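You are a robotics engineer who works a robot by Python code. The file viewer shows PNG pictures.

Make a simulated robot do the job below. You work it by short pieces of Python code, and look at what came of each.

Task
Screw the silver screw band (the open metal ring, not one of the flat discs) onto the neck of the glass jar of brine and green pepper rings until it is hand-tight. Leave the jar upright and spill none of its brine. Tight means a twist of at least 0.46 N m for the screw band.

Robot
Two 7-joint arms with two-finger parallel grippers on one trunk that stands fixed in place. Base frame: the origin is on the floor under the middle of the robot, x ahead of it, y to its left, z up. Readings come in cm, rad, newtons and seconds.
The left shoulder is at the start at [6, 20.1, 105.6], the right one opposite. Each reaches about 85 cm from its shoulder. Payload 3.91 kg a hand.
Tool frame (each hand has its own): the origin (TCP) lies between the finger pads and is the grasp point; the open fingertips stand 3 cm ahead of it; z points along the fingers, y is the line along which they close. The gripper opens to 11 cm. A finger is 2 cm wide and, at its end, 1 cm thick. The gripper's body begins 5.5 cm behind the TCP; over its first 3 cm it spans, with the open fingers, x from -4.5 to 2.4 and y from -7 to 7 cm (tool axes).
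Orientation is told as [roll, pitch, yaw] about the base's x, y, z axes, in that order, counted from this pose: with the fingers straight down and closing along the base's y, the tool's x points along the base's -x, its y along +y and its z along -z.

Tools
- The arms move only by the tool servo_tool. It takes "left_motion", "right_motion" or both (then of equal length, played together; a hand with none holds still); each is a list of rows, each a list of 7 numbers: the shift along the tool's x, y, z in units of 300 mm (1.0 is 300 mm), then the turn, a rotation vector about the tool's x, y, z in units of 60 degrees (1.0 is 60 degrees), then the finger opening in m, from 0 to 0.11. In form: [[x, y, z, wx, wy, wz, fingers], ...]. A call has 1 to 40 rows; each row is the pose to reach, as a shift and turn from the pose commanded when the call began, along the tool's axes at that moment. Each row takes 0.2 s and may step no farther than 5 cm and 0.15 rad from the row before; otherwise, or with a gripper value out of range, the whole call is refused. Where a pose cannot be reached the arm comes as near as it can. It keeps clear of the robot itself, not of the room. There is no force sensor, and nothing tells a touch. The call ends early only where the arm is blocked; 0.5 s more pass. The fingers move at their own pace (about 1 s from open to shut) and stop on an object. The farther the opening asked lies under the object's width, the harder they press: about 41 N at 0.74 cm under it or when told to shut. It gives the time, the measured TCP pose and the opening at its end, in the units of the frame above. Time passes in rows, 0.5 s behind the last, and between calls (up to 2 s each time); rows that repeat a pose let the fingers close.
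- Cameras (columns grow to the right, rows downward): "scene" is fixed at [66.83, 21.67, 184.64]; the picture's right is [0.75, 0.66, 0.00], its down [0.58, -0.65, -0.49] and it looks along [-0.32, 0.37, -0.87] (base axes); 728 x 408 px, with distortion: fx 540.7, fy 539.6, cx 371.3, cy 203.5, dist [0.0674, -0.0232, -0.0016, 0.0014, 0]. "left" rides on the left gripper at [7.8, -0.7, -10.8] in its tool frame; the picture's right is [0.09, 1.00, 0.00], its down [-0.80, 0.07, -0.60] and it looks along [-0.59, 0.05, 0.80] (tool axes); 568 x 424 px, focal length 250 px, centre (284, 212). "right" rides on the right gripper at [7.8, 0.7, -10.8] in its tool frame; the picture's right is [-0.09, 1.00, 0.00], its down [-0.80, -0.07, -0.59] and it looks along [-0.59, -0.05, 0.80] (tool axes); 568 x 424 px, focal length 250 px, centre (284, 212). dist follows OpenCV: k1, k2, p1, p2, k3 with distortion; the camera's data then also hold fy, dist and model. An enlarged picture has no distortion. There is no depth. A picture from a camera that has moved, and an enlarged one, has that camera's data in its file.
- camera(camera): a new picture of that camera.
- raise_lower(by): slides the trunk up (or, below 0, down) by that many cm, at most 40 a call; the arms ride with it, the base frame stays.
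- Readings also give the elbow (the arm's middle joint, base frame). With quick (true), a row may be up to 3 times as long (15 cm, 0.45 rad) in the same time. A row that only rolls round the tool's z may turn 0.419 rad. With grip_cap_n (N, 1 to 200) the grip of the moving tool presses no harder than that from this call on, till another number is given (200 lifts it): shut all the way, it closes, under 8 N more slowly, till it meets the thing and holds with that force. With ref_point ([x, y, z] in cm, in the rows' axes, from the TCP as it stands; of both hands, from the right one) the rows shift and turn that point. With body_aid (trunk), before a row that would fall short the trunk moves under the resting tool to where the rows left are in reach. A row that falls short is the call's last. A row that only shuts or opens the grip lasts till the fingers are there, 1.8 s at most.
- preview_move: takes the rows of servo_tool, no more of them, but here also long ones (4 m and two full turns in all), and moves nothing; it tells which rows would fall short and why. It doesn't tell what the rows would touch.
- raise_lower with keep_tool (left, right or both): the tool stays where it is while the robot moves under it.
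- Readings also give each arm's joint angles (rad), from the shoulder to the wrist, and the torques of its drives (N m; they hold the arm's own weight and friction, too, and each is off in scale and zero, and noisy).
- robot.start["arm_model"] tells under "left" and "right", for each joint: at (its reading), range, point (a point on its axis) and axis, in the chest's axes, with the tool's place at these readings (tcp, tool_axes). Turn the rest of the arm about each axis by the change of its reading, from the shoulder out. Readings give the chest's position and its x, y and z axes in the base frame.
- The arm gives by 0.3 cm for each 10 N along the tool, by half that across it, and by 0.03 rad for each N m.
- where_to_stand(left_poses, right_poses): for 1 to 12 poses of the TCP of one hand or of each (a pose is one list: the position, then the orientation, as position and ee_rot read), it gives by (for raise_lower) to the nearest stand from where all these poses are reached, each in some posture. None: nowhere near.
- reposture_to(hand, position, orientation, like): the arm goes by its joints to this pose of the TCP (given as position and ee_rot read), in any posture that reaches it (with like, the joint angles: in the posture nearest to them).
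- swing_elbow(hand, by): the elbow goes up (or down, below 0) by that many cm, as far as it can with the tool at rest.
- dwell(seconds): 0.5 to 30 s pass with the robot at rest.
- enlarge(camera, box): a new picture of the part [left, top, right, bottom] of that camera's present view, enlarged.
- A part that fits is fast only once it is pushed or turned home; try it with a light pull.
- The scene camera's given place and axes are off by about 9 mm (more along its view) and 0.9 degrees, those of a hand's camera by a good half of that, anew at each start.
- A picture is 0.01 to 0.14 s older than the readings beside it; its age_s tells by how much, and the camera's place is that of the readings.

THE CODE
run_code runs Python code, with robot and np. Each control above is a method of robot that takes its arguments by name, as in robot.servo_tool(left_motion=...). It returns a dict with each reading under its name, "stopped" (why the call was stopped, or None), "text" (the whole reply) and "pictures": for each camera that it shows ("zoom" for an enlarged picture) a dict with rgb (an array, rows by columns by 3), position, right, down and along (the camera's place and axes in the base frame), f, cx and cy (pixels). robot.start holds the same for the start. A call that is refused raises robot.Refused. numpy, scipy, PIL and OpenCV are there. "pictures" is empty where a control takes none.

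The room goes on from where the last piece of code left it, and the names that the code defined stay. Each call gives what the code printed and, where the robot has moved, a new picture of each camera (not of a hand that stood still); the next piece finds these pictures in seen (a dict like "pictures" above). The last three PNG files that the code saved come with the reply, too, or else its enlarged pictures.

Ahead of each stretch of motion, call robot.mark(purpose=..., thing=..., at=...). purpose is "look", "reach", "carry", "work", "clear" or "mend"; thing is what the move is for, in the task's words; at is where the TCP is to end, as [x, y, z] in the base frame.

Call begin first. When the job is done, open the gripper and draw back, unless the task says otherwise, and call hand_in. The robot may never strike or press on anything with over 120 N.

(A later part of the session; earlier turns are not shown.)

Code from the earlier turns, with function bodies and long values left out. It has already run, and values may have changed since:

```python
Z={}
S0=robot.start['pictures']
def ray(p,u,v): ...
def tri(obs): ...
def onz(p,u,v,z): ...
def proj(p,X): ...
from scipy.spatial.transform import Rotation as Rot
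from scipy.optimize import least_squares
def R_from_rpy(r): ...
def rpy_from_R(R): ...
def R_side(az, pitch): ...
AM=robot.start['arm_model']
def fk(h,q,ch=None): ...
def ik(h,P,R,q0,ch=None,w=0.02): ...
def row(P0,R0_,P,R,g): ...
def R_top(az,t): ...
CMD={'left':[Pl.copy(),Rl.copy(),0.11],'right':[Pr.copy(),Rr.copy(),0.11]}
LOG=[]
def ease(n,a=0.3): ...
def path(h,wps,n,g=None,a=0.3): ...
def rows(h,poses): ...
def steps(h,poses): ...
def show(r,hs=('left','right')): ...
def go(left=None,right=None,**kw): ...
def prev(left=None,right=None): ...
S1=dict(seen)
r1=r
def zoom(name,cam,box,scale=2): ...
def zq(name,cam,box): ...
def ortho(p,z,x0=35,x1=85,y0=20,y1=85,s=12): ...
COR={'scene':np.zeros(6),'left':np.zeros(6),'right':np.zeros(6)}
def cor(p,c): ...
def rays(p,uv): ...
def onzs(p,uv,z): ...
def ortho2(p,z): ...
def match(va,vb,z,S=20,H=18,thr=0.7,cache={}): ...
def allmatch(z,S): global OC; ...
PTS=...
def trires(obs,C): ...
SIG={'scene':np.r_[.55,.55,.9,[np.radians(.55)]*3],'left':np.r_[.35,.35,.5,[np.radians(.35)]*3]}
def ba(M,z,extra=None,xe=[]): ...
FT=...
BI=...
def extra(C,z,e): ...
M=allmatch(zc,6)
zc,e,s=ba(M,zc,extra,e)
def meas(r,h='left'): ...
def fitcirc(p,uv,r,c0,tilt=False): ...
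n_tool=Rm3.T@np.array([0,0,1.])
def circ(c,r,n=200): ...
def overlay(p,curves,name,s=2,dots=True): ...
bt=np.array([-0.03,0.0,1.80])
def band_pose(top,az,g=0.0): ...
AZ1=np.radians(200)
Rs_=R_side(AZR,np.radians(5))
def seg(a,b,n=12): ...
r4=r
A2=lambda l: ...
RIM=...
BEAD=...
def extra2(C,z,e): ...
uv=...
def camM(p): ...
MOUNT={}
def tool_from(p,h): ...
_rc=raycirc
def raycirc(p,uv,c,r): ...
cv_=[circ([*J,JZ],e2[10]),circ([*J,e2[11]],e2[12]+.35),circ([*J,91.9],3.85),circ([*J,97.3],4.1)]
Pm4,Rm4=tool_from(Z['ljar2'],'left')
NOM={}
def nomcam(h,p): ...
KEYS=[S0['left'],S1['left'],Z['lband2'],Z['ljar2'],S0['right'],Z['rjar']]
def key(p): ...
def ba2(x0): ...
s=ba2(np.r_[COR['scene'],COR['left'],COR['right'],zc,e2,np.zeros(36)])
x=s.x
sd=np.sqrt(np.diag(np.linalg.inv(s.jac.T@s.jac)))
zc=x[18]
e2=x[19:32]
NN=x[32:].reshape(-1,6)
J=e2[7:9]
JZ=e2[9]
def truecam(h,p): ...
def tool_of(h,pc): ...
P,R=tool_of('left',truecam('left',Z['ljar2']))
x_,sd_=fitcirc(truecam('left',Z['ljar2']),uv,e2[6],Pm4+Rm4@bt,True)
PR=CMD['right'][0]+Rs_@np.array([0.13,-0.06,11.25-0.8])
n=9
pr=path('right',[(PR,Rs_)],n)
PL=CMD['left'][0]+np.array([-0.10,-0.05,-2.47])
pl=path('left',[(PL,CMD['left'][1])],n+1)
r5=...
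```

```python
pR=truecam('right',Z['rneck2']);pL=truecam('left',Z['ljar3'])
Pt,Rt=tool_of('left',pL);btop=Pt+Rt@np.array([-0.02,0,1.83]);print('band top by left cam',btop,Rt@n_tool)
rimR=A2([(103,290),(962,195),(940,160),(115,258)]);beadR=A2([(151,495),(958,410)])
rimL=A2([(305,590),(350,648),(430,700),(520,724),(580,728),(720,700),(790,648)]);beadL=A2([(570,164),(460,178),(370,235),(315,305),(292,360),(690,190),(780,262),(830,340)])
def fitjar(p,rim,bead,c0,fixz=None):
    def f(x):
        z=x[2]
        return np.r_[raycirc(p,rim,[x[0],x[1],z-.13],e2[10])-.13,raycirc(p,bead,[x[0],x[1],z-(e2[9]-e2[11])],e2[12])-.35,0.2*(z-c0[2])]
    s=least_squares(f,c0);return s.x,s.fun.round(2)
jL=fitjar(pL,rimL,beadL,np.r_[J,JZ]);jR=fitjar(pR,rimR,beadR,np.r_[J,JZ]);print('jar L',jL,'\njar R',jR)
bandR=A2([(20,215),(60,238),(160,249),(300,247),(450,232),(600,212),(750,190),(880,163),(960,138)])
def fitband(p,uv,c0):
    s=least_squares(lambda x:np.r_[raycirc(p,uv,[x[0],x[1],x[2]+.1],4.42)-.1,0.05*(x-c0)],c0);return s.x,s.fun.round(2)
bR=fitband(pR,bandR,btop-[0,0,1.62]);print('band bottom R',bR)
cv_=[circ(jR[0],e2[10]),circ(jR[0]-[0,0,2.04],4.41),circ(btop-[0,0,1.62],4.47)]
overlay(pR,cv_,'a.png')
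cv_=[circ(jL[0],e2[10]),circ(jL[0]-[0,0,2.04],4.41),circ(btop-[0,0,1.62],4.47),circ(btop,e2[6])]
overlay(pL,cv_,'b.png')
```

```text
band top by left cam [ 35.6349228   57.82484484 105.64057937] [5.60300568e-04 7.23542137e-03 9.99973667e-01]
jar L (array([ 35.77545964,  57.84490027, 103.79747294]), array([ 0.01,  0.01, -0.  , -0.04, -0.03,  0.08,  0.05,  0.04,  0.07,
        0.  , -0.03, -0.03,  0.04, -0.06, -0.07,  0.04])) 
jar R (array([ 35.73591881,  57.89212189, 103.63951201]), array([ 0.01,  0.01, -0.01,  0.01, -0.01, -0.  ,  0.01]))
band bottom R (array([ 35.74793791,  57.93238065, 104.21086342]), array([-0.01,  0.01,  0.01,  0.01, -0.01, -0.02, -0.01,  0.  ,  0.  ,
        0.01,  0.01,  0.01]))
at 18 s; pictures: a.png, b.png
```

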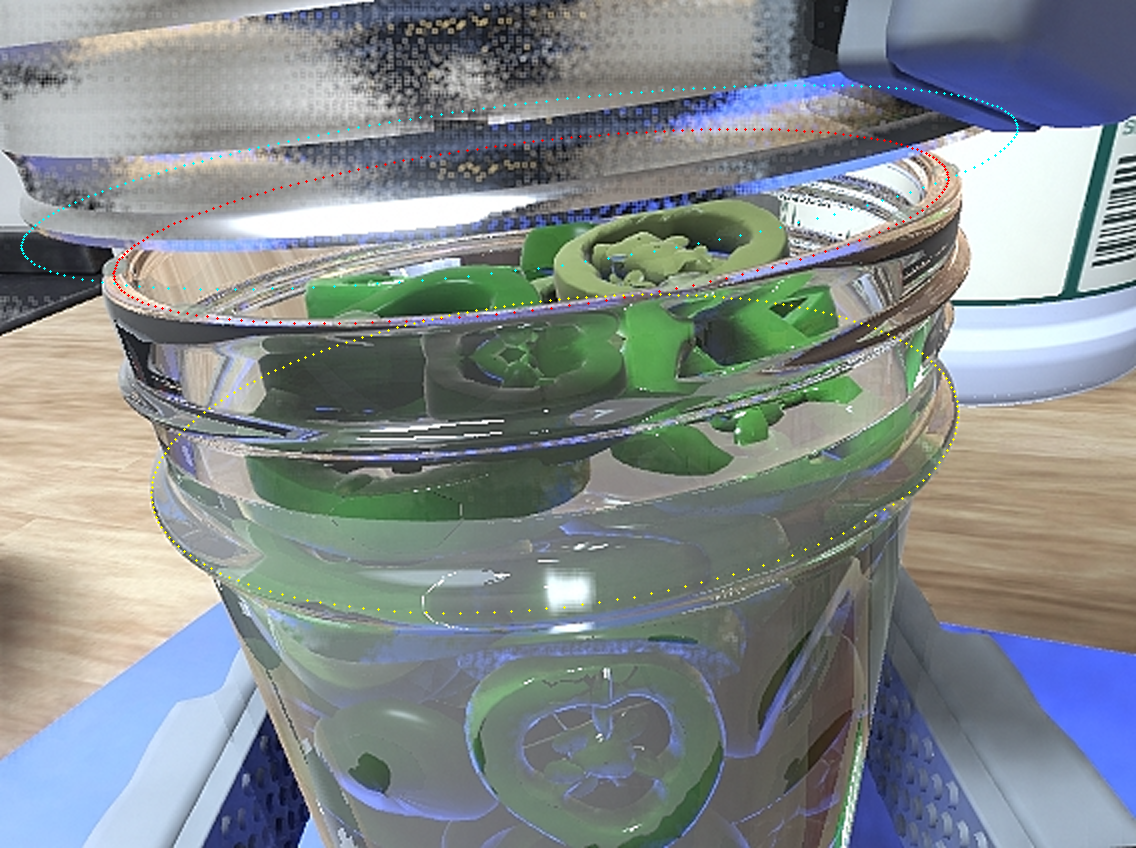

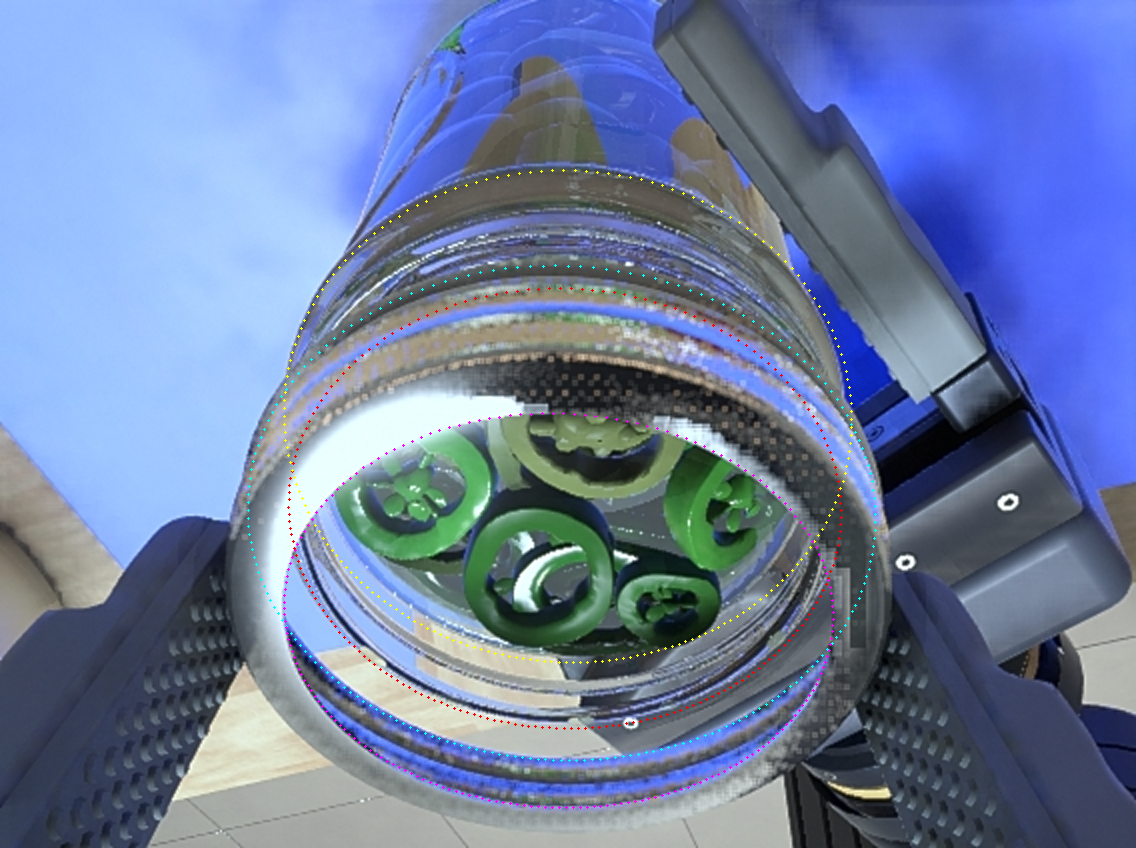

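```python
PL=CMD['left'][0]+np.array([0,-0.02,-1.5])
pl=path('left',[(PL,CMD['left'][1])],5)
robot.mark(purpose='carry',thing='silver screw band',at=[float(x) for x in PL])
r=go(left=pl);show(r);r6=r
zoom('rneck3','right',[110,0,440,220])
zoom('ljar4','left',[175,20,390,230])
```

```text
left pos [ 36.23  58.13 105.83] err [-0.16 -0.01  0.23] roterr [-0.0043  0.0035  0.0074] open 8.91 
  q [0.339, 0.541, -0.689, 1.012, -0.023, 1.649, 2.594] 
  tau [-2.47, -10.15, -0.88, -5.67, -0.23, -0.1, -0.03] elbow [22.3, 35.49, 130.81]
right pos [35.6  57.38 97.32] err [-0.15 -0.17 -0.16] roterr [-0.0015 -0.0025  0.0014] open 8.03 
  q [-0.892, 1.934, 1.276, 0.553, -0.059, -0.29, 1.676] 
  tau [-2.39, -21.26, 5.45, -1.44, -0.51, -0.11, 0.01] elbow [25.86, 6.95, 103.1]
t 19.0 stopped None chest [0.22, 0.25, 105.59]
rneck3 {'position': array([ 32.54,  47.53, 106.  ]), 'right': array([ 0.928 , -0.363 , -0.0849]), 'down': array([-0.3003, -0.5931, -0.747 ]), 'along': array([ 0.2208,  0.7187, -0.6594]), 'f': 430.7, 'cx': 299.5, 'cy': 364.9, 'age_s': 0.048, 'rgb': (424, 568, 3)}
ljar4 {'position': array([ 45.74,  62.35, 114.23]), 'right': array([ 0.4258, -0.9046, -0.0208]), 'down': array([-0.5414, -0.2731,  0.7952]), 'along': array([-0.725 , -0.3273, -0.606 ]), 'f': 505.2, 'cx': 287.0, 'cy': 387.7, 'age_s': 0.044, 'rgb': (424, 568, 3)}
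at 19 s; pictures: scene, left, rneck3.png, ljar4.png
```

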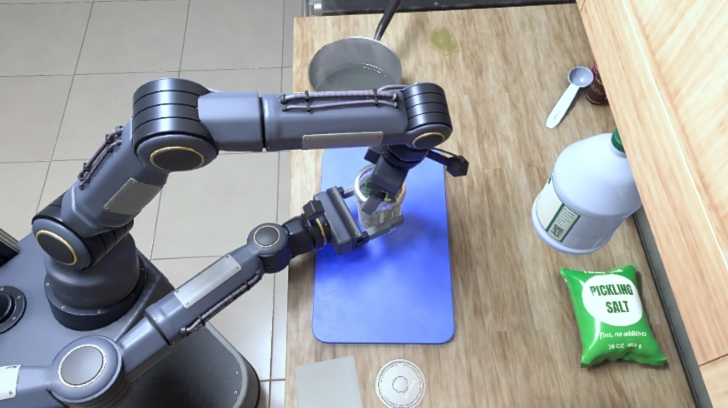

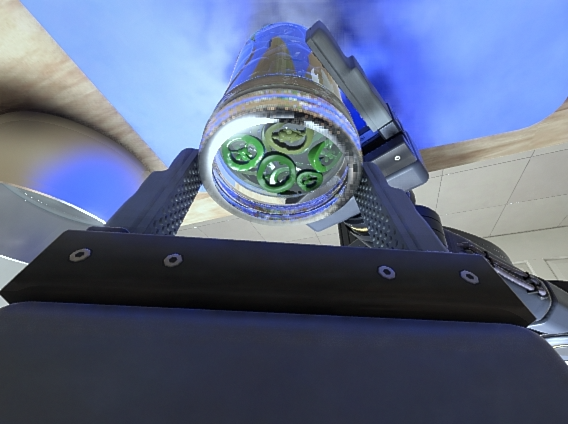

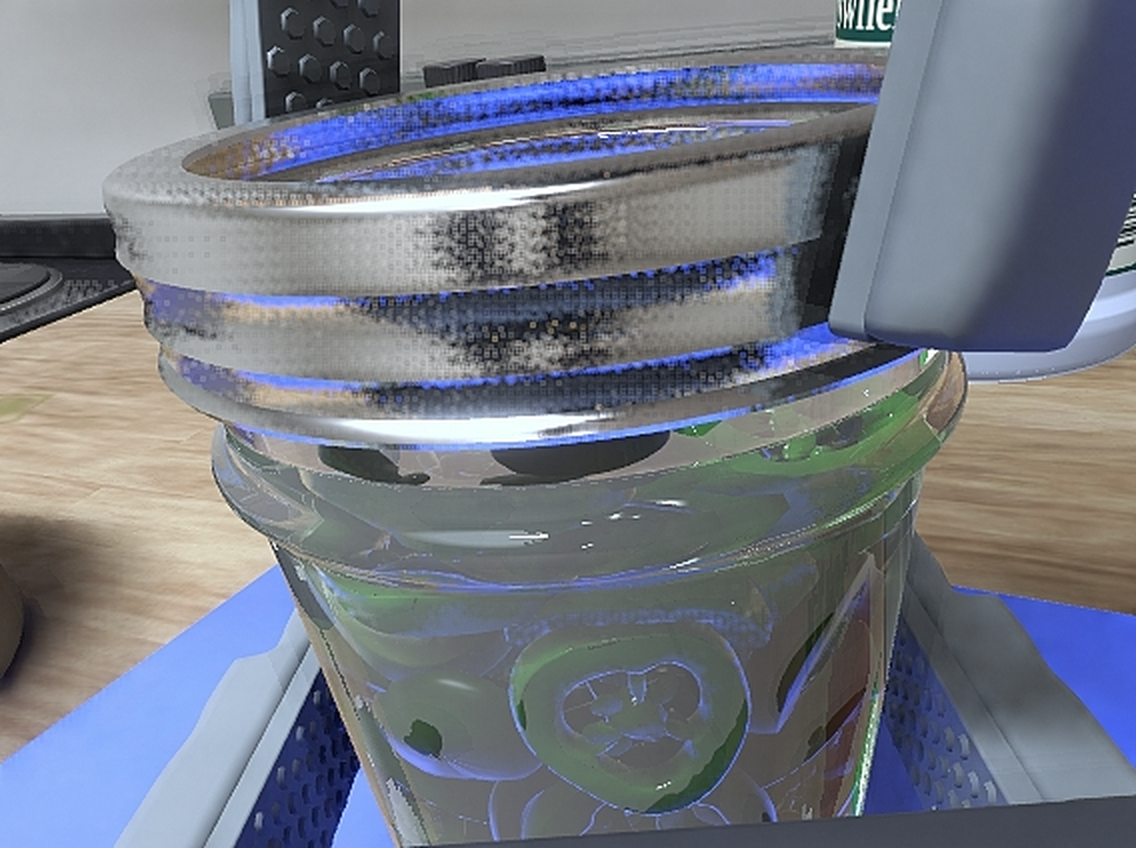

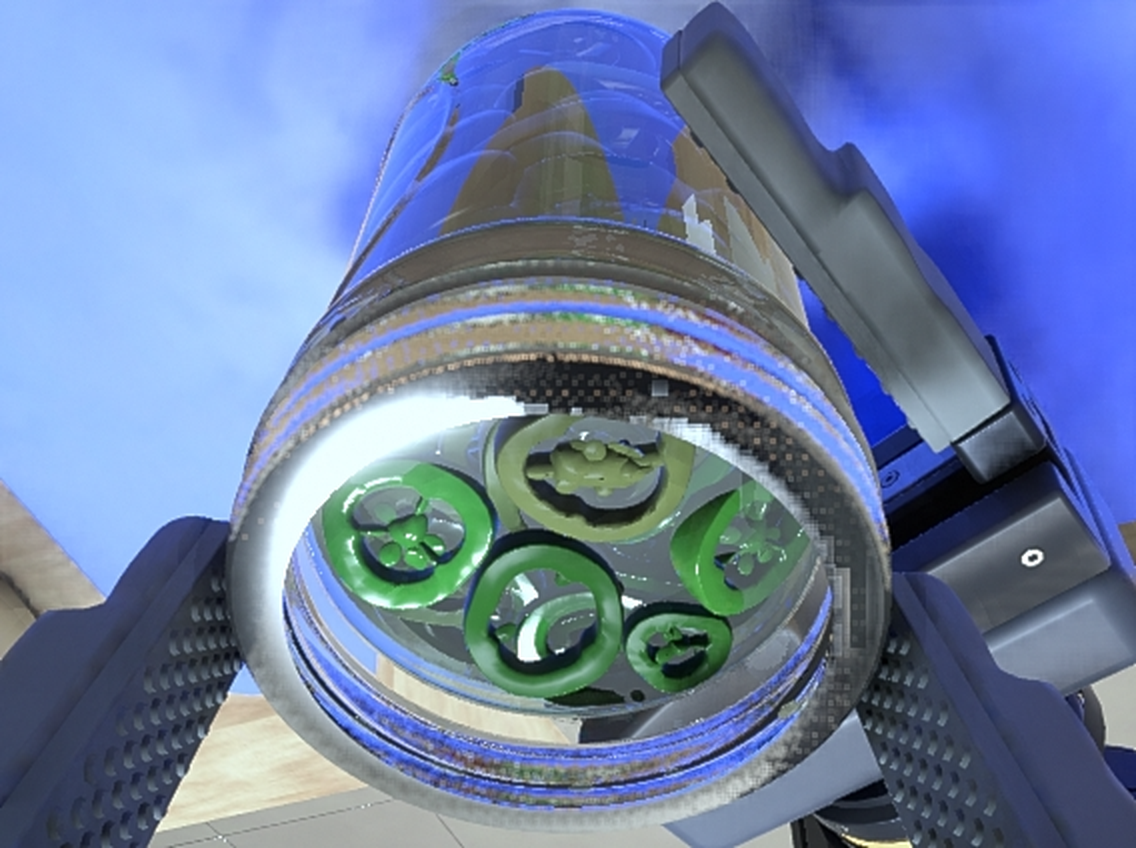

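```python
pR=truecam('right',Z['rneck3'])
jR=fitjar(pR,A2([(0,0)])[:0].reshape(0,2) if False else rimR*0+proj(pR,onzs(truecam('right',Z['rneck2']),rimR,103.5)),A2([(211,462),(968,385)]),np.r_[J,JZ]);print(jR)
bR2=fitband(pR,A2([(159,365),(180,402),(250,433),(350,447),(450,449),(560,442),(700,419),(820,388),(910,354)]),bR[0]-[0,0,1.5]);print(bR2)
print(fitcirc(pR,A2([(182,166),(230,138),(350,110),(500,86),(700,67),(850,64),(220,178),(330,183),(500,174),(700,146),(850,110)]),e2[6],bR2[0]+[0,0,1.62],True))
def screw_poses(top0,az0,daz,dz,n,g=0.0,a=.2,zprof=None):
    s=ease(n,a)
    return [band_pose(np.array(top0)+[0,0,dz*si if zprof is None else zprof(si)],az0+daz*si,g) for si in s]
topc=CMD['left'][0]+CMD['left'][1]@bt;print(topc)
pl=screw_poses(topc,AZ1,-np.radians(90),-0.45,14)
prev(left=pl)
```

```text
(array([ 35.74888971,  57.87815569, 103.63946767]), array([ 0.02, -0.01, -0.02,  0.02, -0.03,  0.02,  0.01]))
(array([ 35.75936779,  58.10589735, 102.63227631]), array([-0.02,  0.02,  0.02,  0.  , -0.01, -0.01, -0.02, -0.01,  0.02,
        0.  ,  0.01, -0.  ]))
(array([3.58073414e+01, 5.83105019e+01, 1.04279736e+02, 6.55318071e-03,
       4.16559369e-03]), np.float64(0.048017162669688404))
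[ 35.9   57.96 103.88]
steps (np.float64(0.07935507932126157), 0.13276190082852987)
every row is in reach
at 19 s; pictures: scene
```

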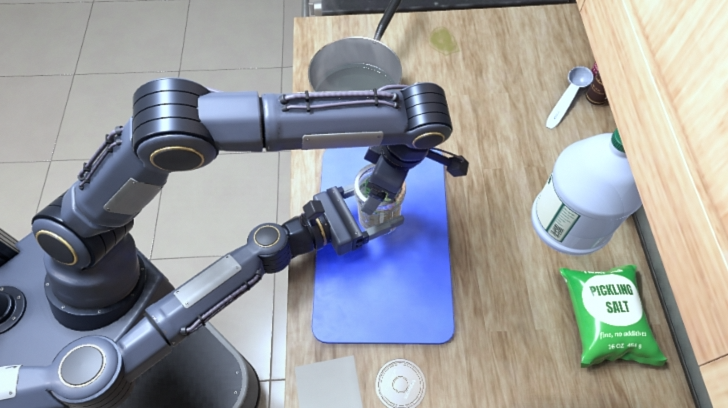

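```python
AZ=AZ1;dA=-np.radians(100)
pl=screw_poses(topc,AZ,dA,None,15,zprof=lambda s:-0.2*min(1,s*4)-0.18*s)
if prev(left=pl):
    robot.mark(purpose='work',thing='silver screw band',at=[float(x) for x in pl[-1][0]])
    r=go(left=pl,grip_cap_n=20);show(r);r7=r;AZ+=dA
    zoom('rneck4','right',[110,0,440,220])
    zoom('ljar5','left',[175,20,390,230])
```

```text
steps (np.float64(0.10579402127920404), 0.13767900826662335)
every row is in reach
left pos [ 35.87  57.53 105.74] err [-0.12  0.09  0.52] roterr [ 0.007  -0.0007 -0.0009] open 8.92 
  q [0.257, 0.234, -0.471, 1.471, -0.45, 1.112, 1.189] 
  tau [-2.45, -6.35, 1.03, -3.16, 0.39, 0.81, -0.06] elbow [13.72, 33.35, 135.86]
right pos [35.62 57.25 97.23] err [-0.13 -0.3  -0.25] roterr [-0.0006 -0.0029 -0.0016] open 8.01 
  q [-0.894, 1.936, 1.279, 0.552, -0.063, -0.295, 1.677] 
  tau [-3.04, -22.43, 4.9, -1.52, -0.46, 0.1, 0.07] elbow [25.83, 6.98, 102.7]
t 22.6 stopped None chest [0.19, 0.22, 105.59]
rneck4 {'position': array([ 32.52,  47.4 , 105.86]), 'right': array([ 0.9268, -0.3656, -0.0856]), 'down': array([-0.3025, -0.5919, -0.7471]), 'along': array([ 0.2225,  0.7183, -0.6591]), 'f': 430.7, 'cx': 299.5, 'cy': 364.9, 'age_s': 0.026, 'rgb': (424, 568, 3)}
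ljar5 {'position': array([ 38.39,  47.15, 114.  ]), 'right': array([-0.9667, -0.2545, -0.0262]), 'down': array([-0.1743,  0.5799,  0.7959]), 'along': array([-0.1874,  0.7739, -0.605 ]), 'f': 505.2, 'cx': 287.0, 'cy': 387.7, 'age_s': 0.022, 'rgb': (424, 568, 3)}
at 23 s; pictures: scene, left, rneck4.png, ljar5.png
```

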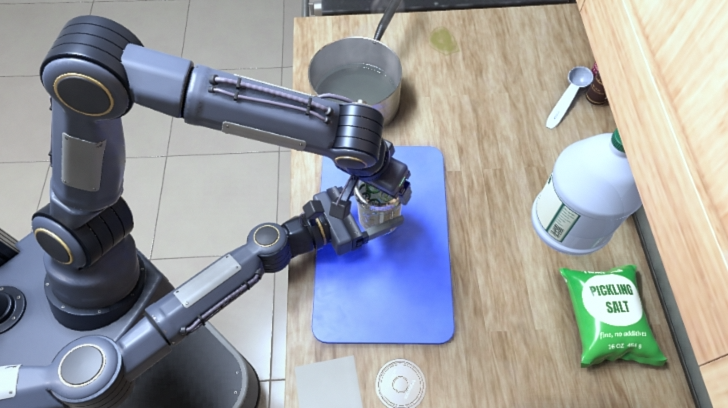

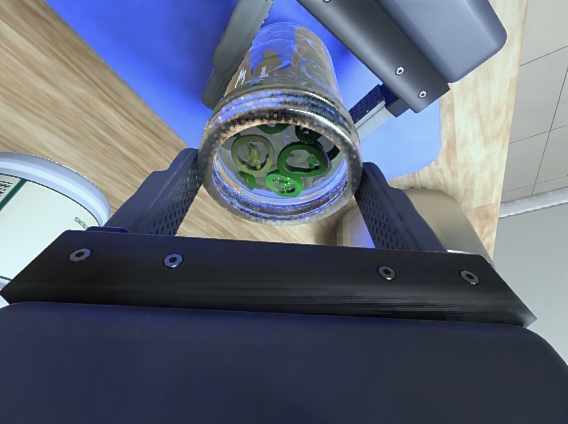

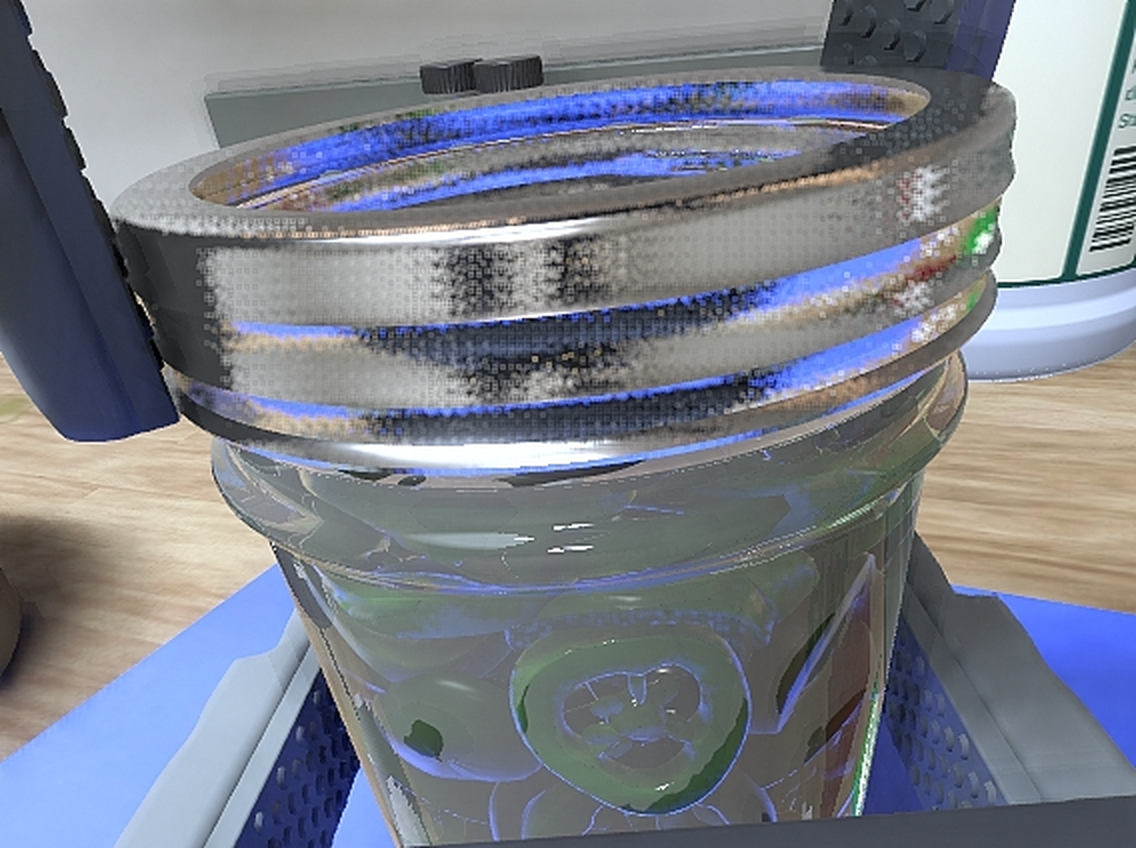

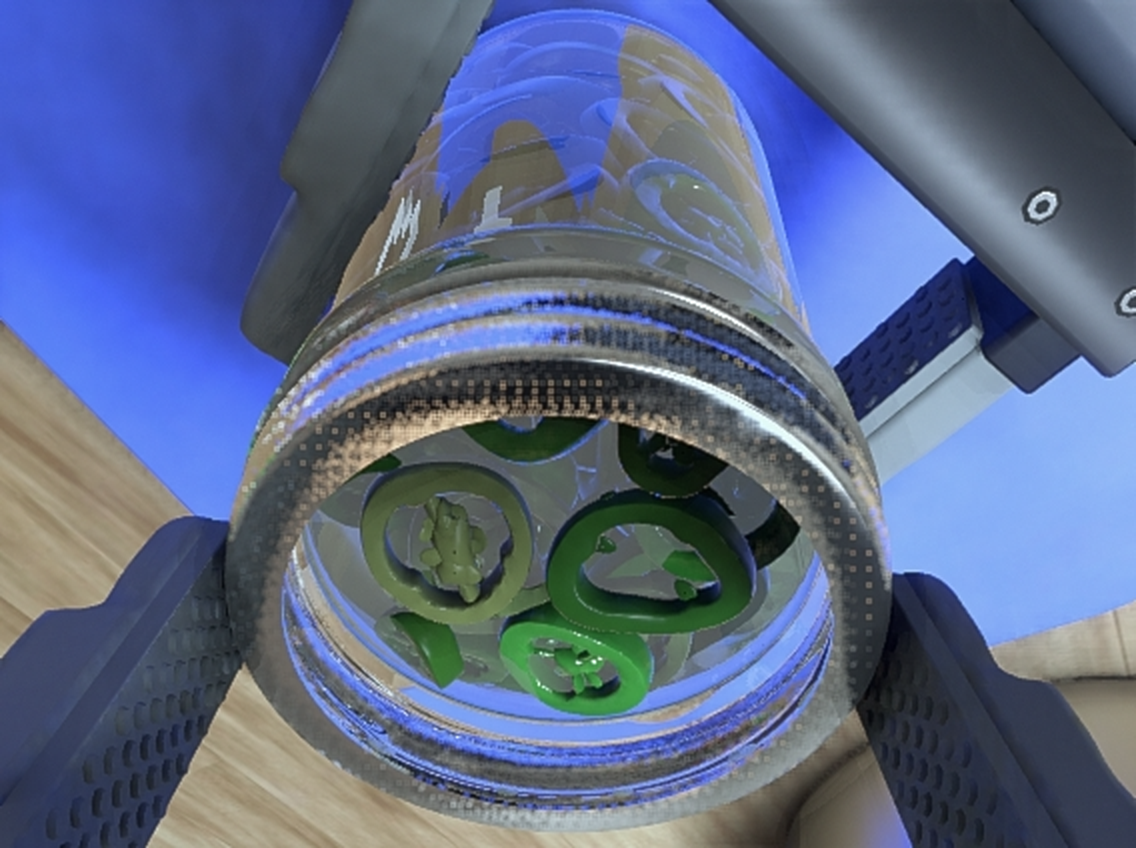

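```python
pR0=truecam('right',Z['rneck3'])
def bandtop(uv):return fitcirc(pR0,A2(uv),e2[6],[35.75,57.9,104.1],True)
print(bandtop([(190,190),(230,158),(350,122),(500,97),(700,79),(850,79),(930,100),(230,205),(330,212),(500,205),(700,178),(850,140)]))
print(fitband(pR0,A2([(165,385),(190,422),(260,456),(350,473),(450,478),(560,472),(700,450),(820,415),(910,372),(980,315)]),bR2[0]))
def gravity_reg(h,q):
    m=AM[h];R=np.eye(3);t=np.zeros(3);ax=[]
    for i in range(7):
        a=np.array(m['axis'][i]);a/=np.linalg.norm(a);ax.append(R@a)
        R=R@Rot.from_rotvec(a*(q[i]-m['at'][i])).as_matrix()
    P,Rt,pts=fk(h,q);ax=np.array(ax)
    def col(X,n):return np.array([ax[i]@np.cross((X-pts[i])/100,[0,0,9.81]) if i<n else 0 for i in range(7)])
    G=np.stack([col(pts[3],3),col(pts[5],5),col(P,7),col(P+10*Rt[:,0],7)-col(P,7)],1)
    return G,ax,pts,P
free=[robot.start,r1,LOG[1],r4,r5,r6]
G=np.vstack([gravity_reg('left',rr['left_joint angles'])[0] for rr in free]);T=np.concatenate([rr['left_joint torques'] for rr in free])
mg=np.linalg.lstsq(G,T,rcond=None)[0];print(mg,(T-G@mg).reshape(-1,7).round(2))
def wrench(rr):
    G,ax,pts,P=gravity_reg('left',rr['left_joint angles']);c=np.r_[J,103.5]
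    Jm=np.array([np.r_[np.cross(ax[i],(c-pts[i])/100),ax[i]] for i in range(7)])
    res=np.array(rr['left_joint torques'])-G@mg;w=1/np.array([.6,.6,.6,.5,.15,.2,.03])
    return res.round(2),np.linalg.lstsq(np.vstack([Jm*w[:,None],np.diag([.03,.03,.03,2,2,.1])]),np.r_[res*w,np.zeros(6)],rcond=None)[0].round(2)
for rr in(r5,r6,r7):print(wrench(rr))
```

```text
(array([ 3.58182543e+01,  5.81036020e+01,  1.04142183e+02,  5.14420376e-03,
       -4.68364284e-03]), np.float64(0.04776052931121396))
(array([ 35.75698401,  58.05310789, 102.43428374]), array([-0.  , -0.01,  0.  ,  0.01,  0.01,  0.01,  0.01, -0.01, -0.04,
        0.02, -0.  , -0.  , -0.01]))
[1.00615265 0.83957098 1.07046192 0.39733702] [[ 0.43  0.56 -0.26 -0.47  0.18 -0.27 -0.05]
 [-0.1  -0.12 -0.31  0.07 -0.01 -0.06 -0.02]
 [ 0.2  -0.09 -0.15  0.03  0.02 -0.01 -0.04]
 [ 0.14  0.06  0.2  -0.16  0.    0.13 -0.05]
 [ 0.04  0.12  0.05 -0.17  0.03  0.12 -0.03]
 [ 0.29 -0.08 -0.23 -0.13 -0.12 -0.29 -0.03]]
(array([ 0.04,  0.12,  0.05, -0.17,  0.03,  0.12, -0.03]), array([ 0.18,  0.05,  0.34, -0.1 ,  0.07, -0.01]))
(array([ 0.29, -0.08, -0.23, -0.13, -0.12, -0.29, -0.03]), array([ 0.  ,  1.16, -0.37,  0.01, -0.06, -0.03]))
(array([-0.23,  1.4 ,  0.18,  2.41,  0.59,  0.9 , -0.06]), array([-1.93, -3.87, -3.22,  0.01, -0.  , -0.05]))
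at 23 s; pictures: none, as the robot has not moved
```

```python
topc=CMD['left'][0]+CMD['left'][1]@bt
dA=-np.radians(125)
pl=screw_poses(topc,AZ,dA,-0.22,18,a=.15)
if prev(left=pl):
    robot.mark(purpose='work',thing='silver screw band',at=[float(x) for x in pl[-1][0]])
    r=go(left=pl);show(r);r8=r;AZ+=dA;print(wrench(r))
    zoom('rneck5','right',[110,0,440,220])
    zoom('ljar6','left',[175,20,390,230])
```

```text
steps (np.float64(0.07325335456963492), 0.13713276189964715)
every row is in reach
left pos [ 35.47  58.06 105.56] err [ 0.05 -0.12  0.56] roterr [ 0.0007 -0.0077  0.0074] open 8.92 
  q [0.724, 0.239, -0.237, 1.356, 0.143, 1.215, -1.45] 
  tau [-0.32, -8.07, 0.03, -4.16, -0.37, 0.54, -0.11] elbow [11.75, 36.3, 134.67]
right pos [35.53 57.39 97.37] err [-0.22 -0.16 -0.11] roterr [-0.0039 -0.0034 -0.0005] open 8.01 
  q [-0.894, 1.932, 1.271, 0.552, -0.045, -0.29, 1.669] 
  tau [-1.88, -21.88, 4.36, -2.11, -0.38, -0.33, 0.11] elbow [25.88, 7.26, 103.08]
t 26.5 stopped None chest [0.15, 0.27, 105.54]
(array([ 1.51,  1.63, -0.92,  1.41, -0.58,  0.58, -0.11]), array([-2.79,  0.25, -3.38, -0.23, -0.04, -0.19]))
rneck5 {'position': array([ 32.46,  47.54, 106.01]), 'right': array([ 0.928 , -0.3632, -0.0832]), 'down': array([-0.3005, -0.5976, -0.7433]), 'along': array([ 0.2203,  0.7148, -0.6638]), 'f': 430.7, 'cx': 299.5, 'cy': 364.9, 'age_s': 0.04, 'rgb': (424, 568, 3)}
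ljar6 {'position': array([ 25.52,  61.78, 113.74]), 'right': array([ 0.3382,  0.9408, -0.022 ]), 'down': array([ 0.5753, -0.1882,  0.796 ]), 'along': array([ 0.7447, -0.2819, -0.605 ]), 'f': 505.2, 'cx': 287.0, 'cy': 387.7, 'age_s': 0.036, 'rgb': (424, 568, 3)}
at 26 s; pictures: scene, left, rneck5.png, ljar6.png
```

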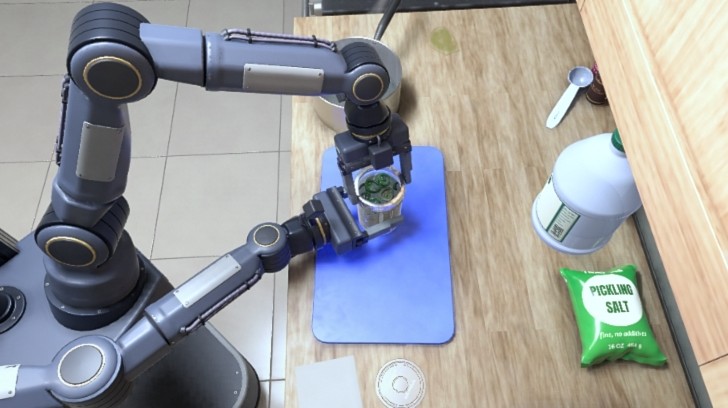

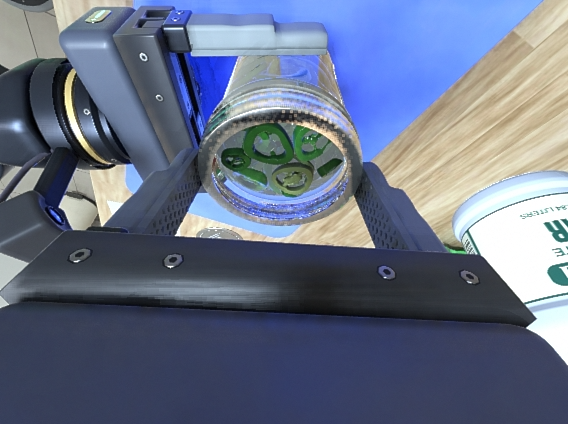

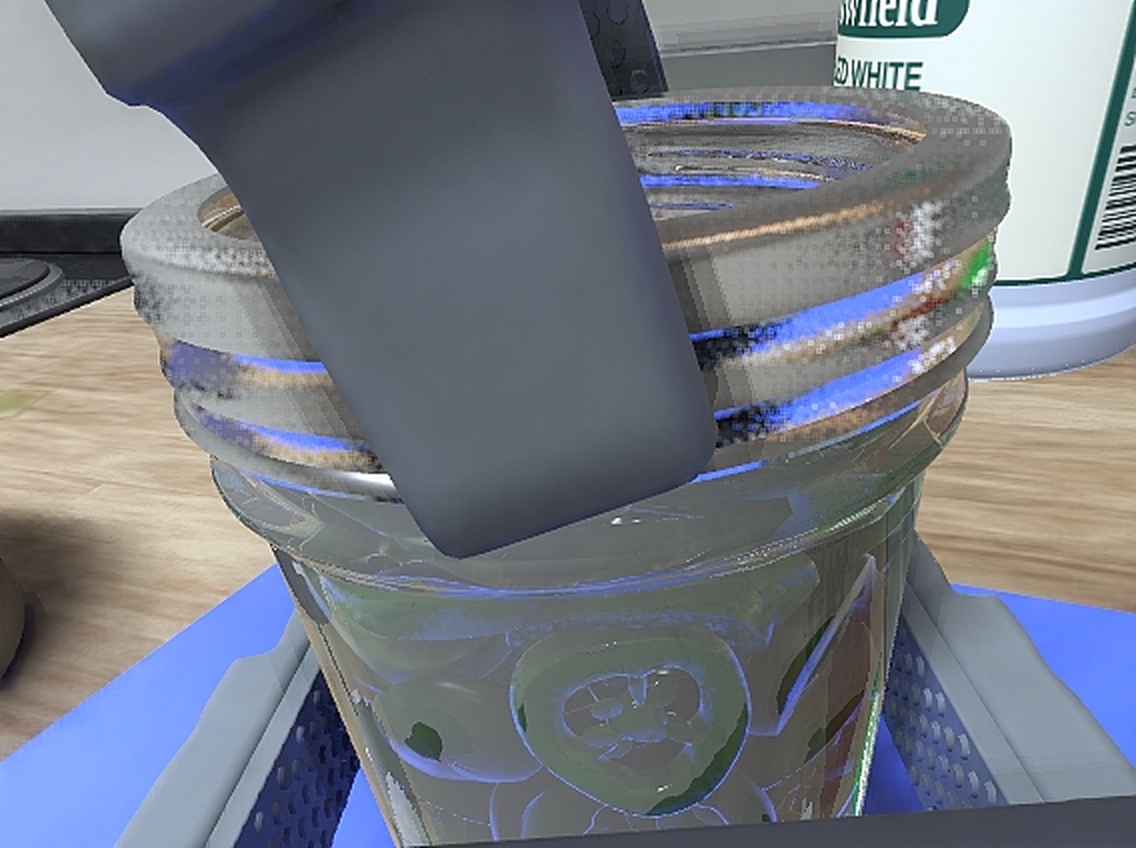

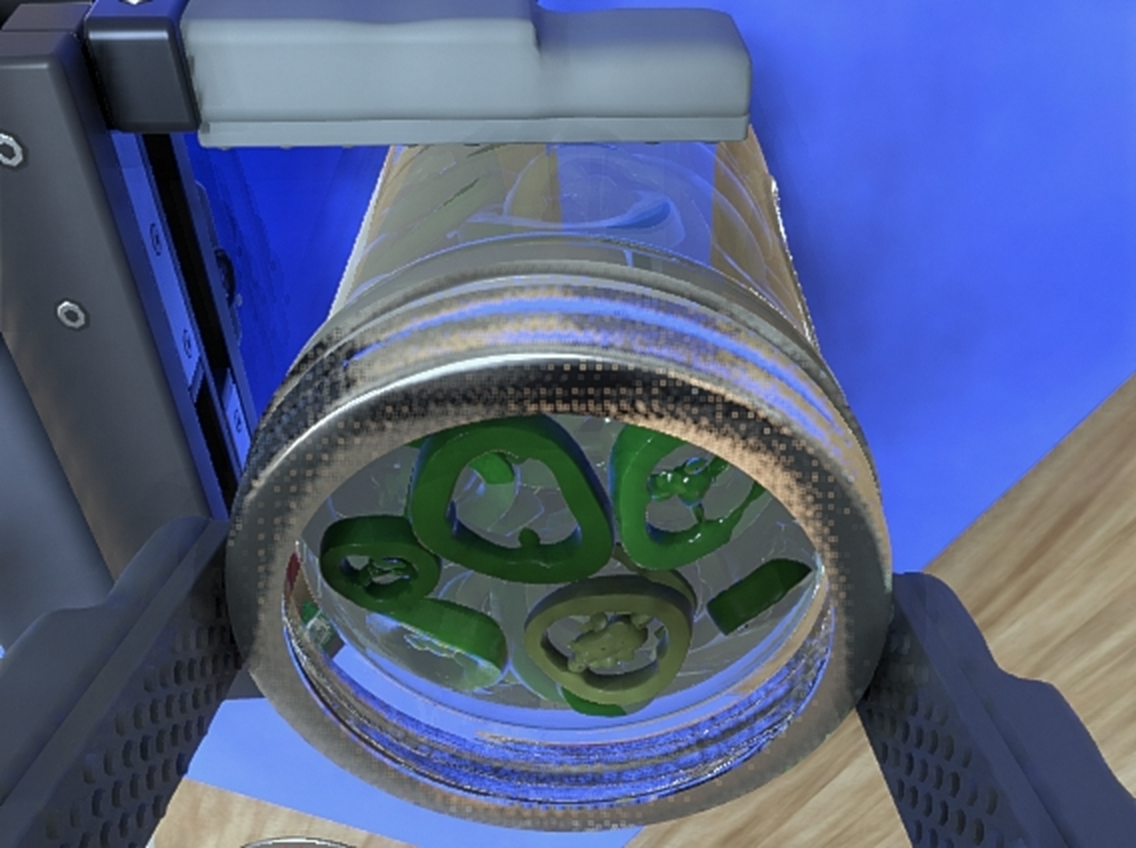

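```python
print(bandtop([(200,215),(210,198),(620,107),(700,101),(850,104),(900,117),(925,135),(230,237),(700,207),(800,187),(880,162)]))
print(fitband(pR0,A2([(174,405),(200,448),(260,480),(350,499),(720,477),(820,443),(910,398),(980,345)]),bR2[0]))
topc=CMD['left'][0]+CMD['left'][1]@bt
pl=screw_poses(topc,AZ,-np.radians(100),-0.17,16,a=.15)
prev(left=pl);q=np.array(r['left_joint angles'])
for p_ in pl:
    q,_=ik('left',p_[0],p_[1],q);print(q.round(2))
print(r['text'])
```

```text
(array([3.57915270e+01, 5.80853129e+01, 1.03913143e+02, 2.22115047e-03,
       4.14088959e-03]), np.float64(0.04340536530959102))
(array([ 35.75598998,  57.96601158, 102.23424738]), array([-0.01,  0.  ,  0.02,  0.01,  0.02, -0.02, -0.05,  0.03, -0.  ,
       -0.01, -0.02]))
steps (np.float64(0.06585872214912991), 0.12341948570968243)
every row is in reach
[ 0.74  0.27 -0.23  1.33  0.15  1.23 -1.5 ]
[ 0.75  0.29 -0.22  1.31  0.15  1.26 -1.59]
[ 0.77  0.31 -0.2   1.27  0.14  1.31 -1.7 ]
[ 0.78  0.33 -0.19  1.23  0.14  1.36 -1.82]
[ 0.8   0.35 -0.17  1.2   0.12  1.4  -1.92]
[ 0.8   0.37 -0.15  1.16  0.1   1.45 -2.03]
[ 0.81  0.4  -0.13  1.13  0.08  1.49 -2.14]
[ 0.81  0.42 -0.12  1.1   0.06  1.52 -2.24]
[ 0.81  0.44 -0.1   1.07  0.03  1.56 -2.34]
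[ 0.81  0.45 -0.09  1.04 -0.    1.59 -2.45]
[ 0.81  0.47 -0.07  1.02 -0.04  1.62 -2.55]
[ 0.8   0.48 -0.06  1.   -0.07  1.64 -2.65]
[ 0.8   0.5  -0.04  0.98 -0.11  1.66 -2.76]
[ 0.79  0.5  -0.03  0.97 -0.15  1.68 -2.86]
[ 0.79  0.51 -0.02  0.97 -0.18  1.69 -2.94]
[ 0.78  0.51 -0.01  0.97 -0.19  1.69 -2.97]
time: 26.5
left_position: [35.47, 58.06, 105.56]
left_ee_rot: [0.004, -0.286, -0.43]
left_opening: 8.92
left_joint angles: [0.724, 0.239, -0.237, 1.356, 0.143, 1.215, -1.45]
left_joint torques: [-0.32, -8.07, 0.03, -4.16, -0.37, 0.54, -0.11]
left_elbow: [11.75, 36.3, 134.67]
right_position: [35.53, 57.39, 97.37]
right_ee_rot: [0.051, 1.481, -1.887]
right_opening: 8.01
right_joint angles: [-0.894, 1.932, 1.271, 0.552, -0.045, -0.29, 1.669]
right_joint torques: [-1.88, -21.88, 4.36, -2.11, -0.38, -0.33, 0.11]
right_elbow: [25.88, 7.26, 103.08]
left joints allow a turn about the tool's z of: [1.571, -5.061]
trunk travel left (down, up): [-50.0, 9.0]
chest position: [0.15, 0.27, 105.54]
chest axes: [[1.0, 0.0, -0.0014], [0.0, 1.0, -0.0021], [0.0014, 0.0021, 1.0]]
at 26 s; pictures: scene
```

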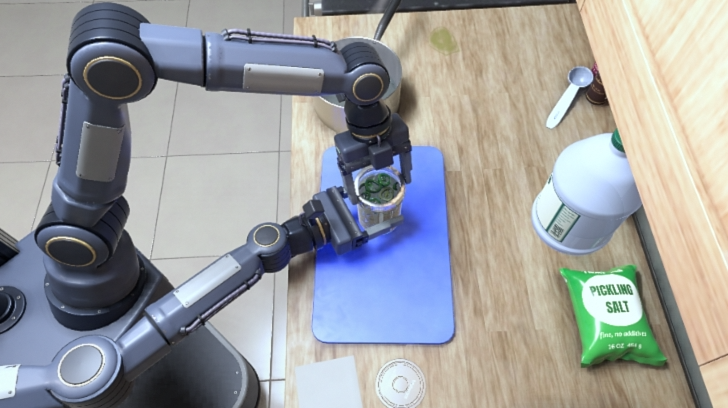

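```python
def turn(deg,n,pitch=0.6,**kw):
    global AZ
    topc=CMD['left'][0]+CMD['left'][1]@bt;dA=-np.radians(deg)
    pl=screw_poses(topc,AZ,dA,-pitch*deg/360,n,a=.15)
    robot.mark(purpose='work',thing='silver screw band',at=[float(x) for x in pl[-1][0]])
    r=go(left=pl,**kw);AZ+=dA;show(r);print(wrench(r));return r
r=turn(60,9)
if abs(r['left_joint torques'][6])<0.3 and not r['stopped']:
    r=turn(32,5)
zoom('rneck6','right',[110,0,440,220])
zoom('ljar7','left',[175,20,390,230])
print(r['text'])
```

```text
left pos [ 35.85  58.48 105.32] err [-0.   -0.    0.42] roterr [ 0.0038 -0.0054  0.0212] open 8.94 
  q [0.808, 0.415, -0.098, 1.077, 0.017, 1.567, -2.367] 
  tau [-2.21, -10.44, 1.03, -4.18, -0.14, 0.68, -0.49] elbow [15.18, 40.01, 131.36]
right pos [35.66 57.4  97.31] err [-0.09 -0.15 -0.17] roterr [-0.0022 -0.0014 -0.0186] open 8.01 
  q [-0.901, 1.934, 1.271, 0.548, -0.04, -0.312, 1.669] 
  tau [-2.13, -21.85, 4.25, -2.21, -0.31, 0.24, -0.05] elbow [25.85, 7.4, 102.73]
t 29.0 stopped None chest [0.14, 0.32, 105.54]
(array([-0.02,  0.86,  0.04,  1.33, -0.29,  0.54, -0.49]), array([-2.09, -1.75, -1.9 ,  0.04, -0.06, -0.5 ]))
rneck6 {'position': array([ 32.52,  47.6 , 106.03]), 'right': array([ 0.9201, -0.3823, -0.0855]), 'down': array([-0.3141, -0.5894, -0.7443]), 'along': array([ 0.2342,  0.7116, -0.6624]), 'f': 430.7, 'cx': 299.5, 'cy': 364.9, 'age_s': 0.021, 'rgb': (424, 568, 3)}
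ljar7 {'position': array([ 34.06,  68.69, 113.72]), 'right': array([ 0.9816,  0.1903, -0.0196]), 'down': array([ 0.132 , -0.5996,  0.7894]), 'along': array([ 0.1384, -0.7773, -0.6136]), 'f': 505.2, 'cx': 287.0, 'cy': 387.7, 'age_s': 0.018, 'rgb': (424, 568, 3)}
time: 29.0
left_position: [35.85, 58.48, 105.32]
left_ee_rot: [0.006, -0.276, -1.464]
left_opening: 8.94
left_joint angles: [0.808, 0.415, -0.098, 1.077, 0.017, 1.567, -2.367]
left_joint torques: [-2.21, -10.44, 1.03, -4.18, -0.14, 0.68, -0.49]
left_elbow: [15.18, 40.01, 131.36]
right_position: [35.66, 57.4, 97.31]
right_ee_rot: [0.024, 1.482, -1.932]
right_opening: 8.01
right_joint angles: [-0.901, 1.934, 1.271, 0.548, -0.04, -0.312, 1.669]
right_joint torques: [-2.13, -21.85, 4.25, -2.21, -0.31, 0.24, -0.05]
right_elbow: [25.85, 7.4, 102.73]
left joints allow a turn about the tool's z of: [0.698, -5.76]
trunk travel left (down, up): [-50.0, 9.0]
chest position: [0.14, 0.32, 105.54]
chest axes: [[1.0, 0.0, -0.0014], [0.0, 1.0, -0.0026], [0.0014, 0.0026, 1.0]]
at 29 s; pictures: scene, left, rneck6.png, ljar7.png
```

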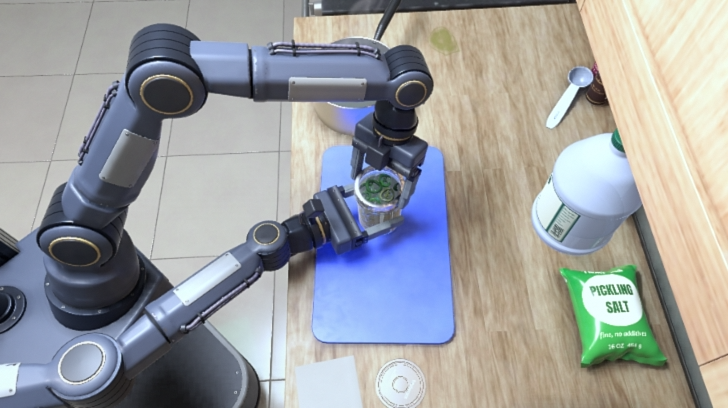

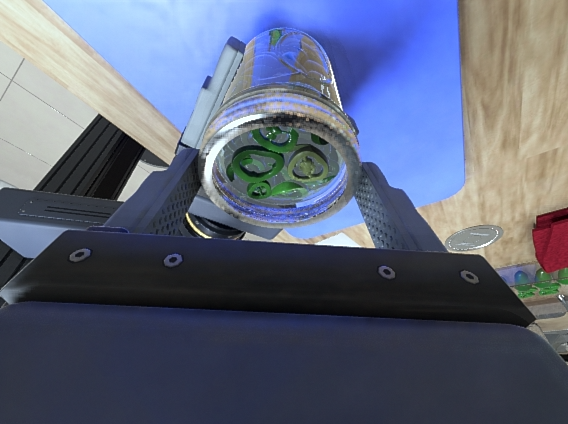

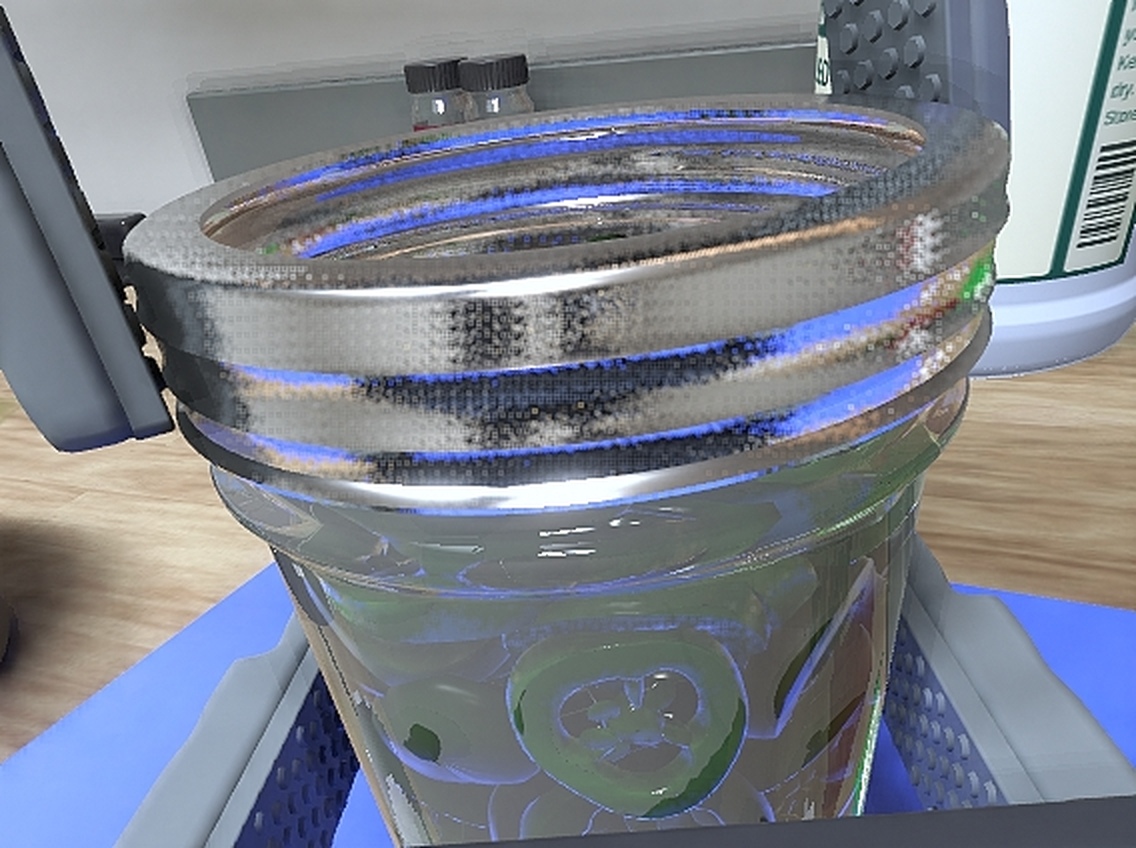

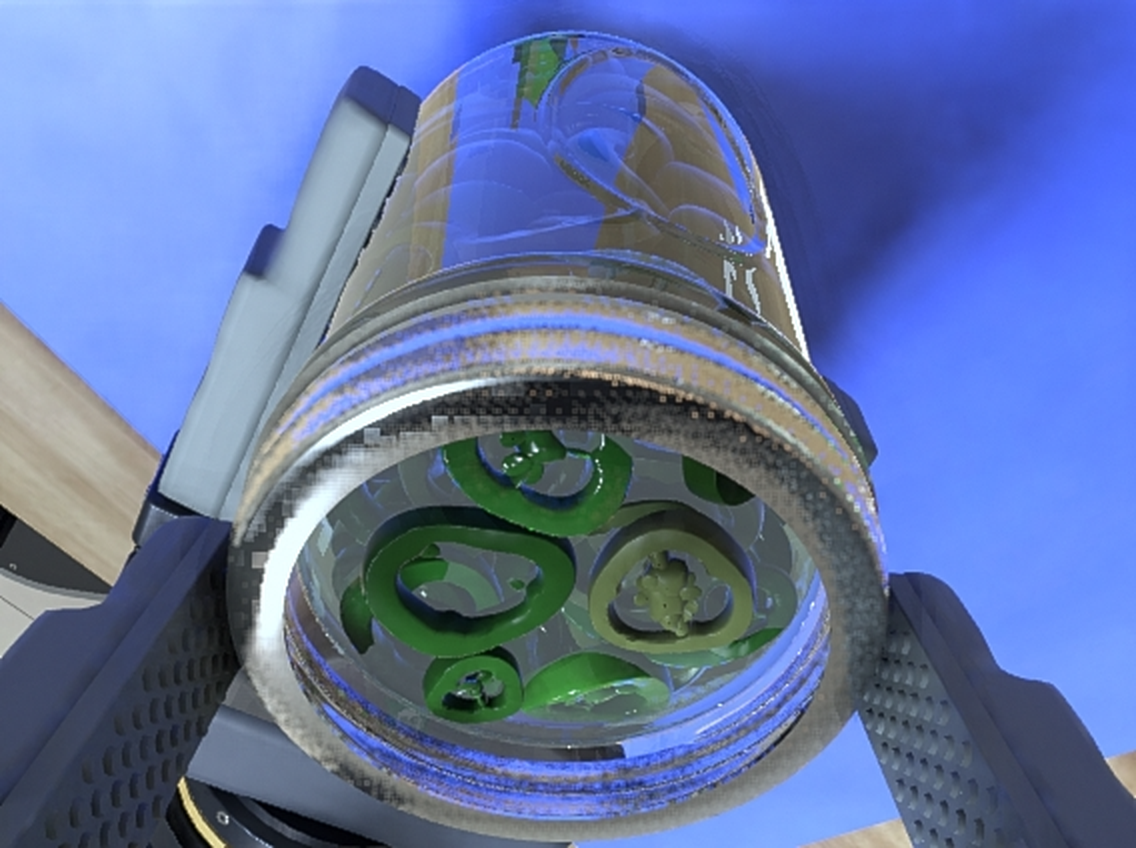

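```python
r9=r
topc=CMD['left'][0]+CMD['left'][1]@bt;dA=-np.radians(8)
pl=[tuple(CMD['left'])]*2+screw_poses(topc,AZ,dA,-0.01,4,a=.15)
pr=[tuple(CMD['right'])]*len(pl)
robot.mark(purpose='work',thing='silver screw band',at=[float(x) for x in pl[-1][0]])
r=go(left=pl,right=pr,grip_cap_n=200);AZ+=dA;show(r);print(wrench(r));r10=r
zoom('rneck7','right',[110,0,440,220])
zoom('ljar8','left',[175,20,390,230])
```

```text
left pos [ 35.89  58.24 105.3 ] err [-0.04 -0.24  0.41] roterr [ 0.0001 -0.0048  0.0595] open 8.89 
  q [0.806, 0.429, -0.084, 1.058, -0.005, 1.595, -2.447] 
  tau [-2.05, -10.37, 0.86, -4.91, -0.76, 0.25, -1.21] elbow [15.61, 40.2, 131.23]
right pos [35.65 57.41 97.3 ] err [-0.1  -0.14 -0.18] roterr [-0.0044  0.0012 -0.0467] open 8.05 
  q [-0.916, 1.934, 1.269, 0.541, -0.023, -0.351, 1.665] 
  tau [-1.81, -23.19, 4.39, -0.86, -0.57, 1.04, -0.17] elbow [24.99, 7.32, 102.91]
t 30.7 stopped None chest [0.15, 0.31, 105.54]
(array([ 0.19,  1.01, -0.15,  0.58, -0.91,  0.09, -1.21]), array([-1.8 ,  1.83, -2.14,  0.01,  0.02, -1.27]))
rneck7 {'position': array([ 32.12,  47.83, 106.09]), 'right': array([ 0.9085, -0.4089, -0.087 ]), 'down': array([-0.3323, -0.58  , -0.7438]), 'along': array([ 0.2536,  0.7046, -0.6627]), 'f': 430.7, 'cx': 299.5, 'cy': 364.9, 'age_s': 0.02, 'rgb': (424, 568, 3)}
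ljar8 {'position': array([ 34.99,  68.88, 113.66]), 'right': array([ 0.9955,  0.0932, -0.0192]), 'down': array([ 0.0721, -0.6058,  0.7923]), 'along': array([ 0.0623, -0.7901, -0.6098]), 'f': 505.2, 'cx': 287.0, 'cy': 387.7, 'age_s': 0.017, 'rgb': (424, 568, 3)}
at 31 s; pictures: scene, left, rneck7.png, ljar8.png
```

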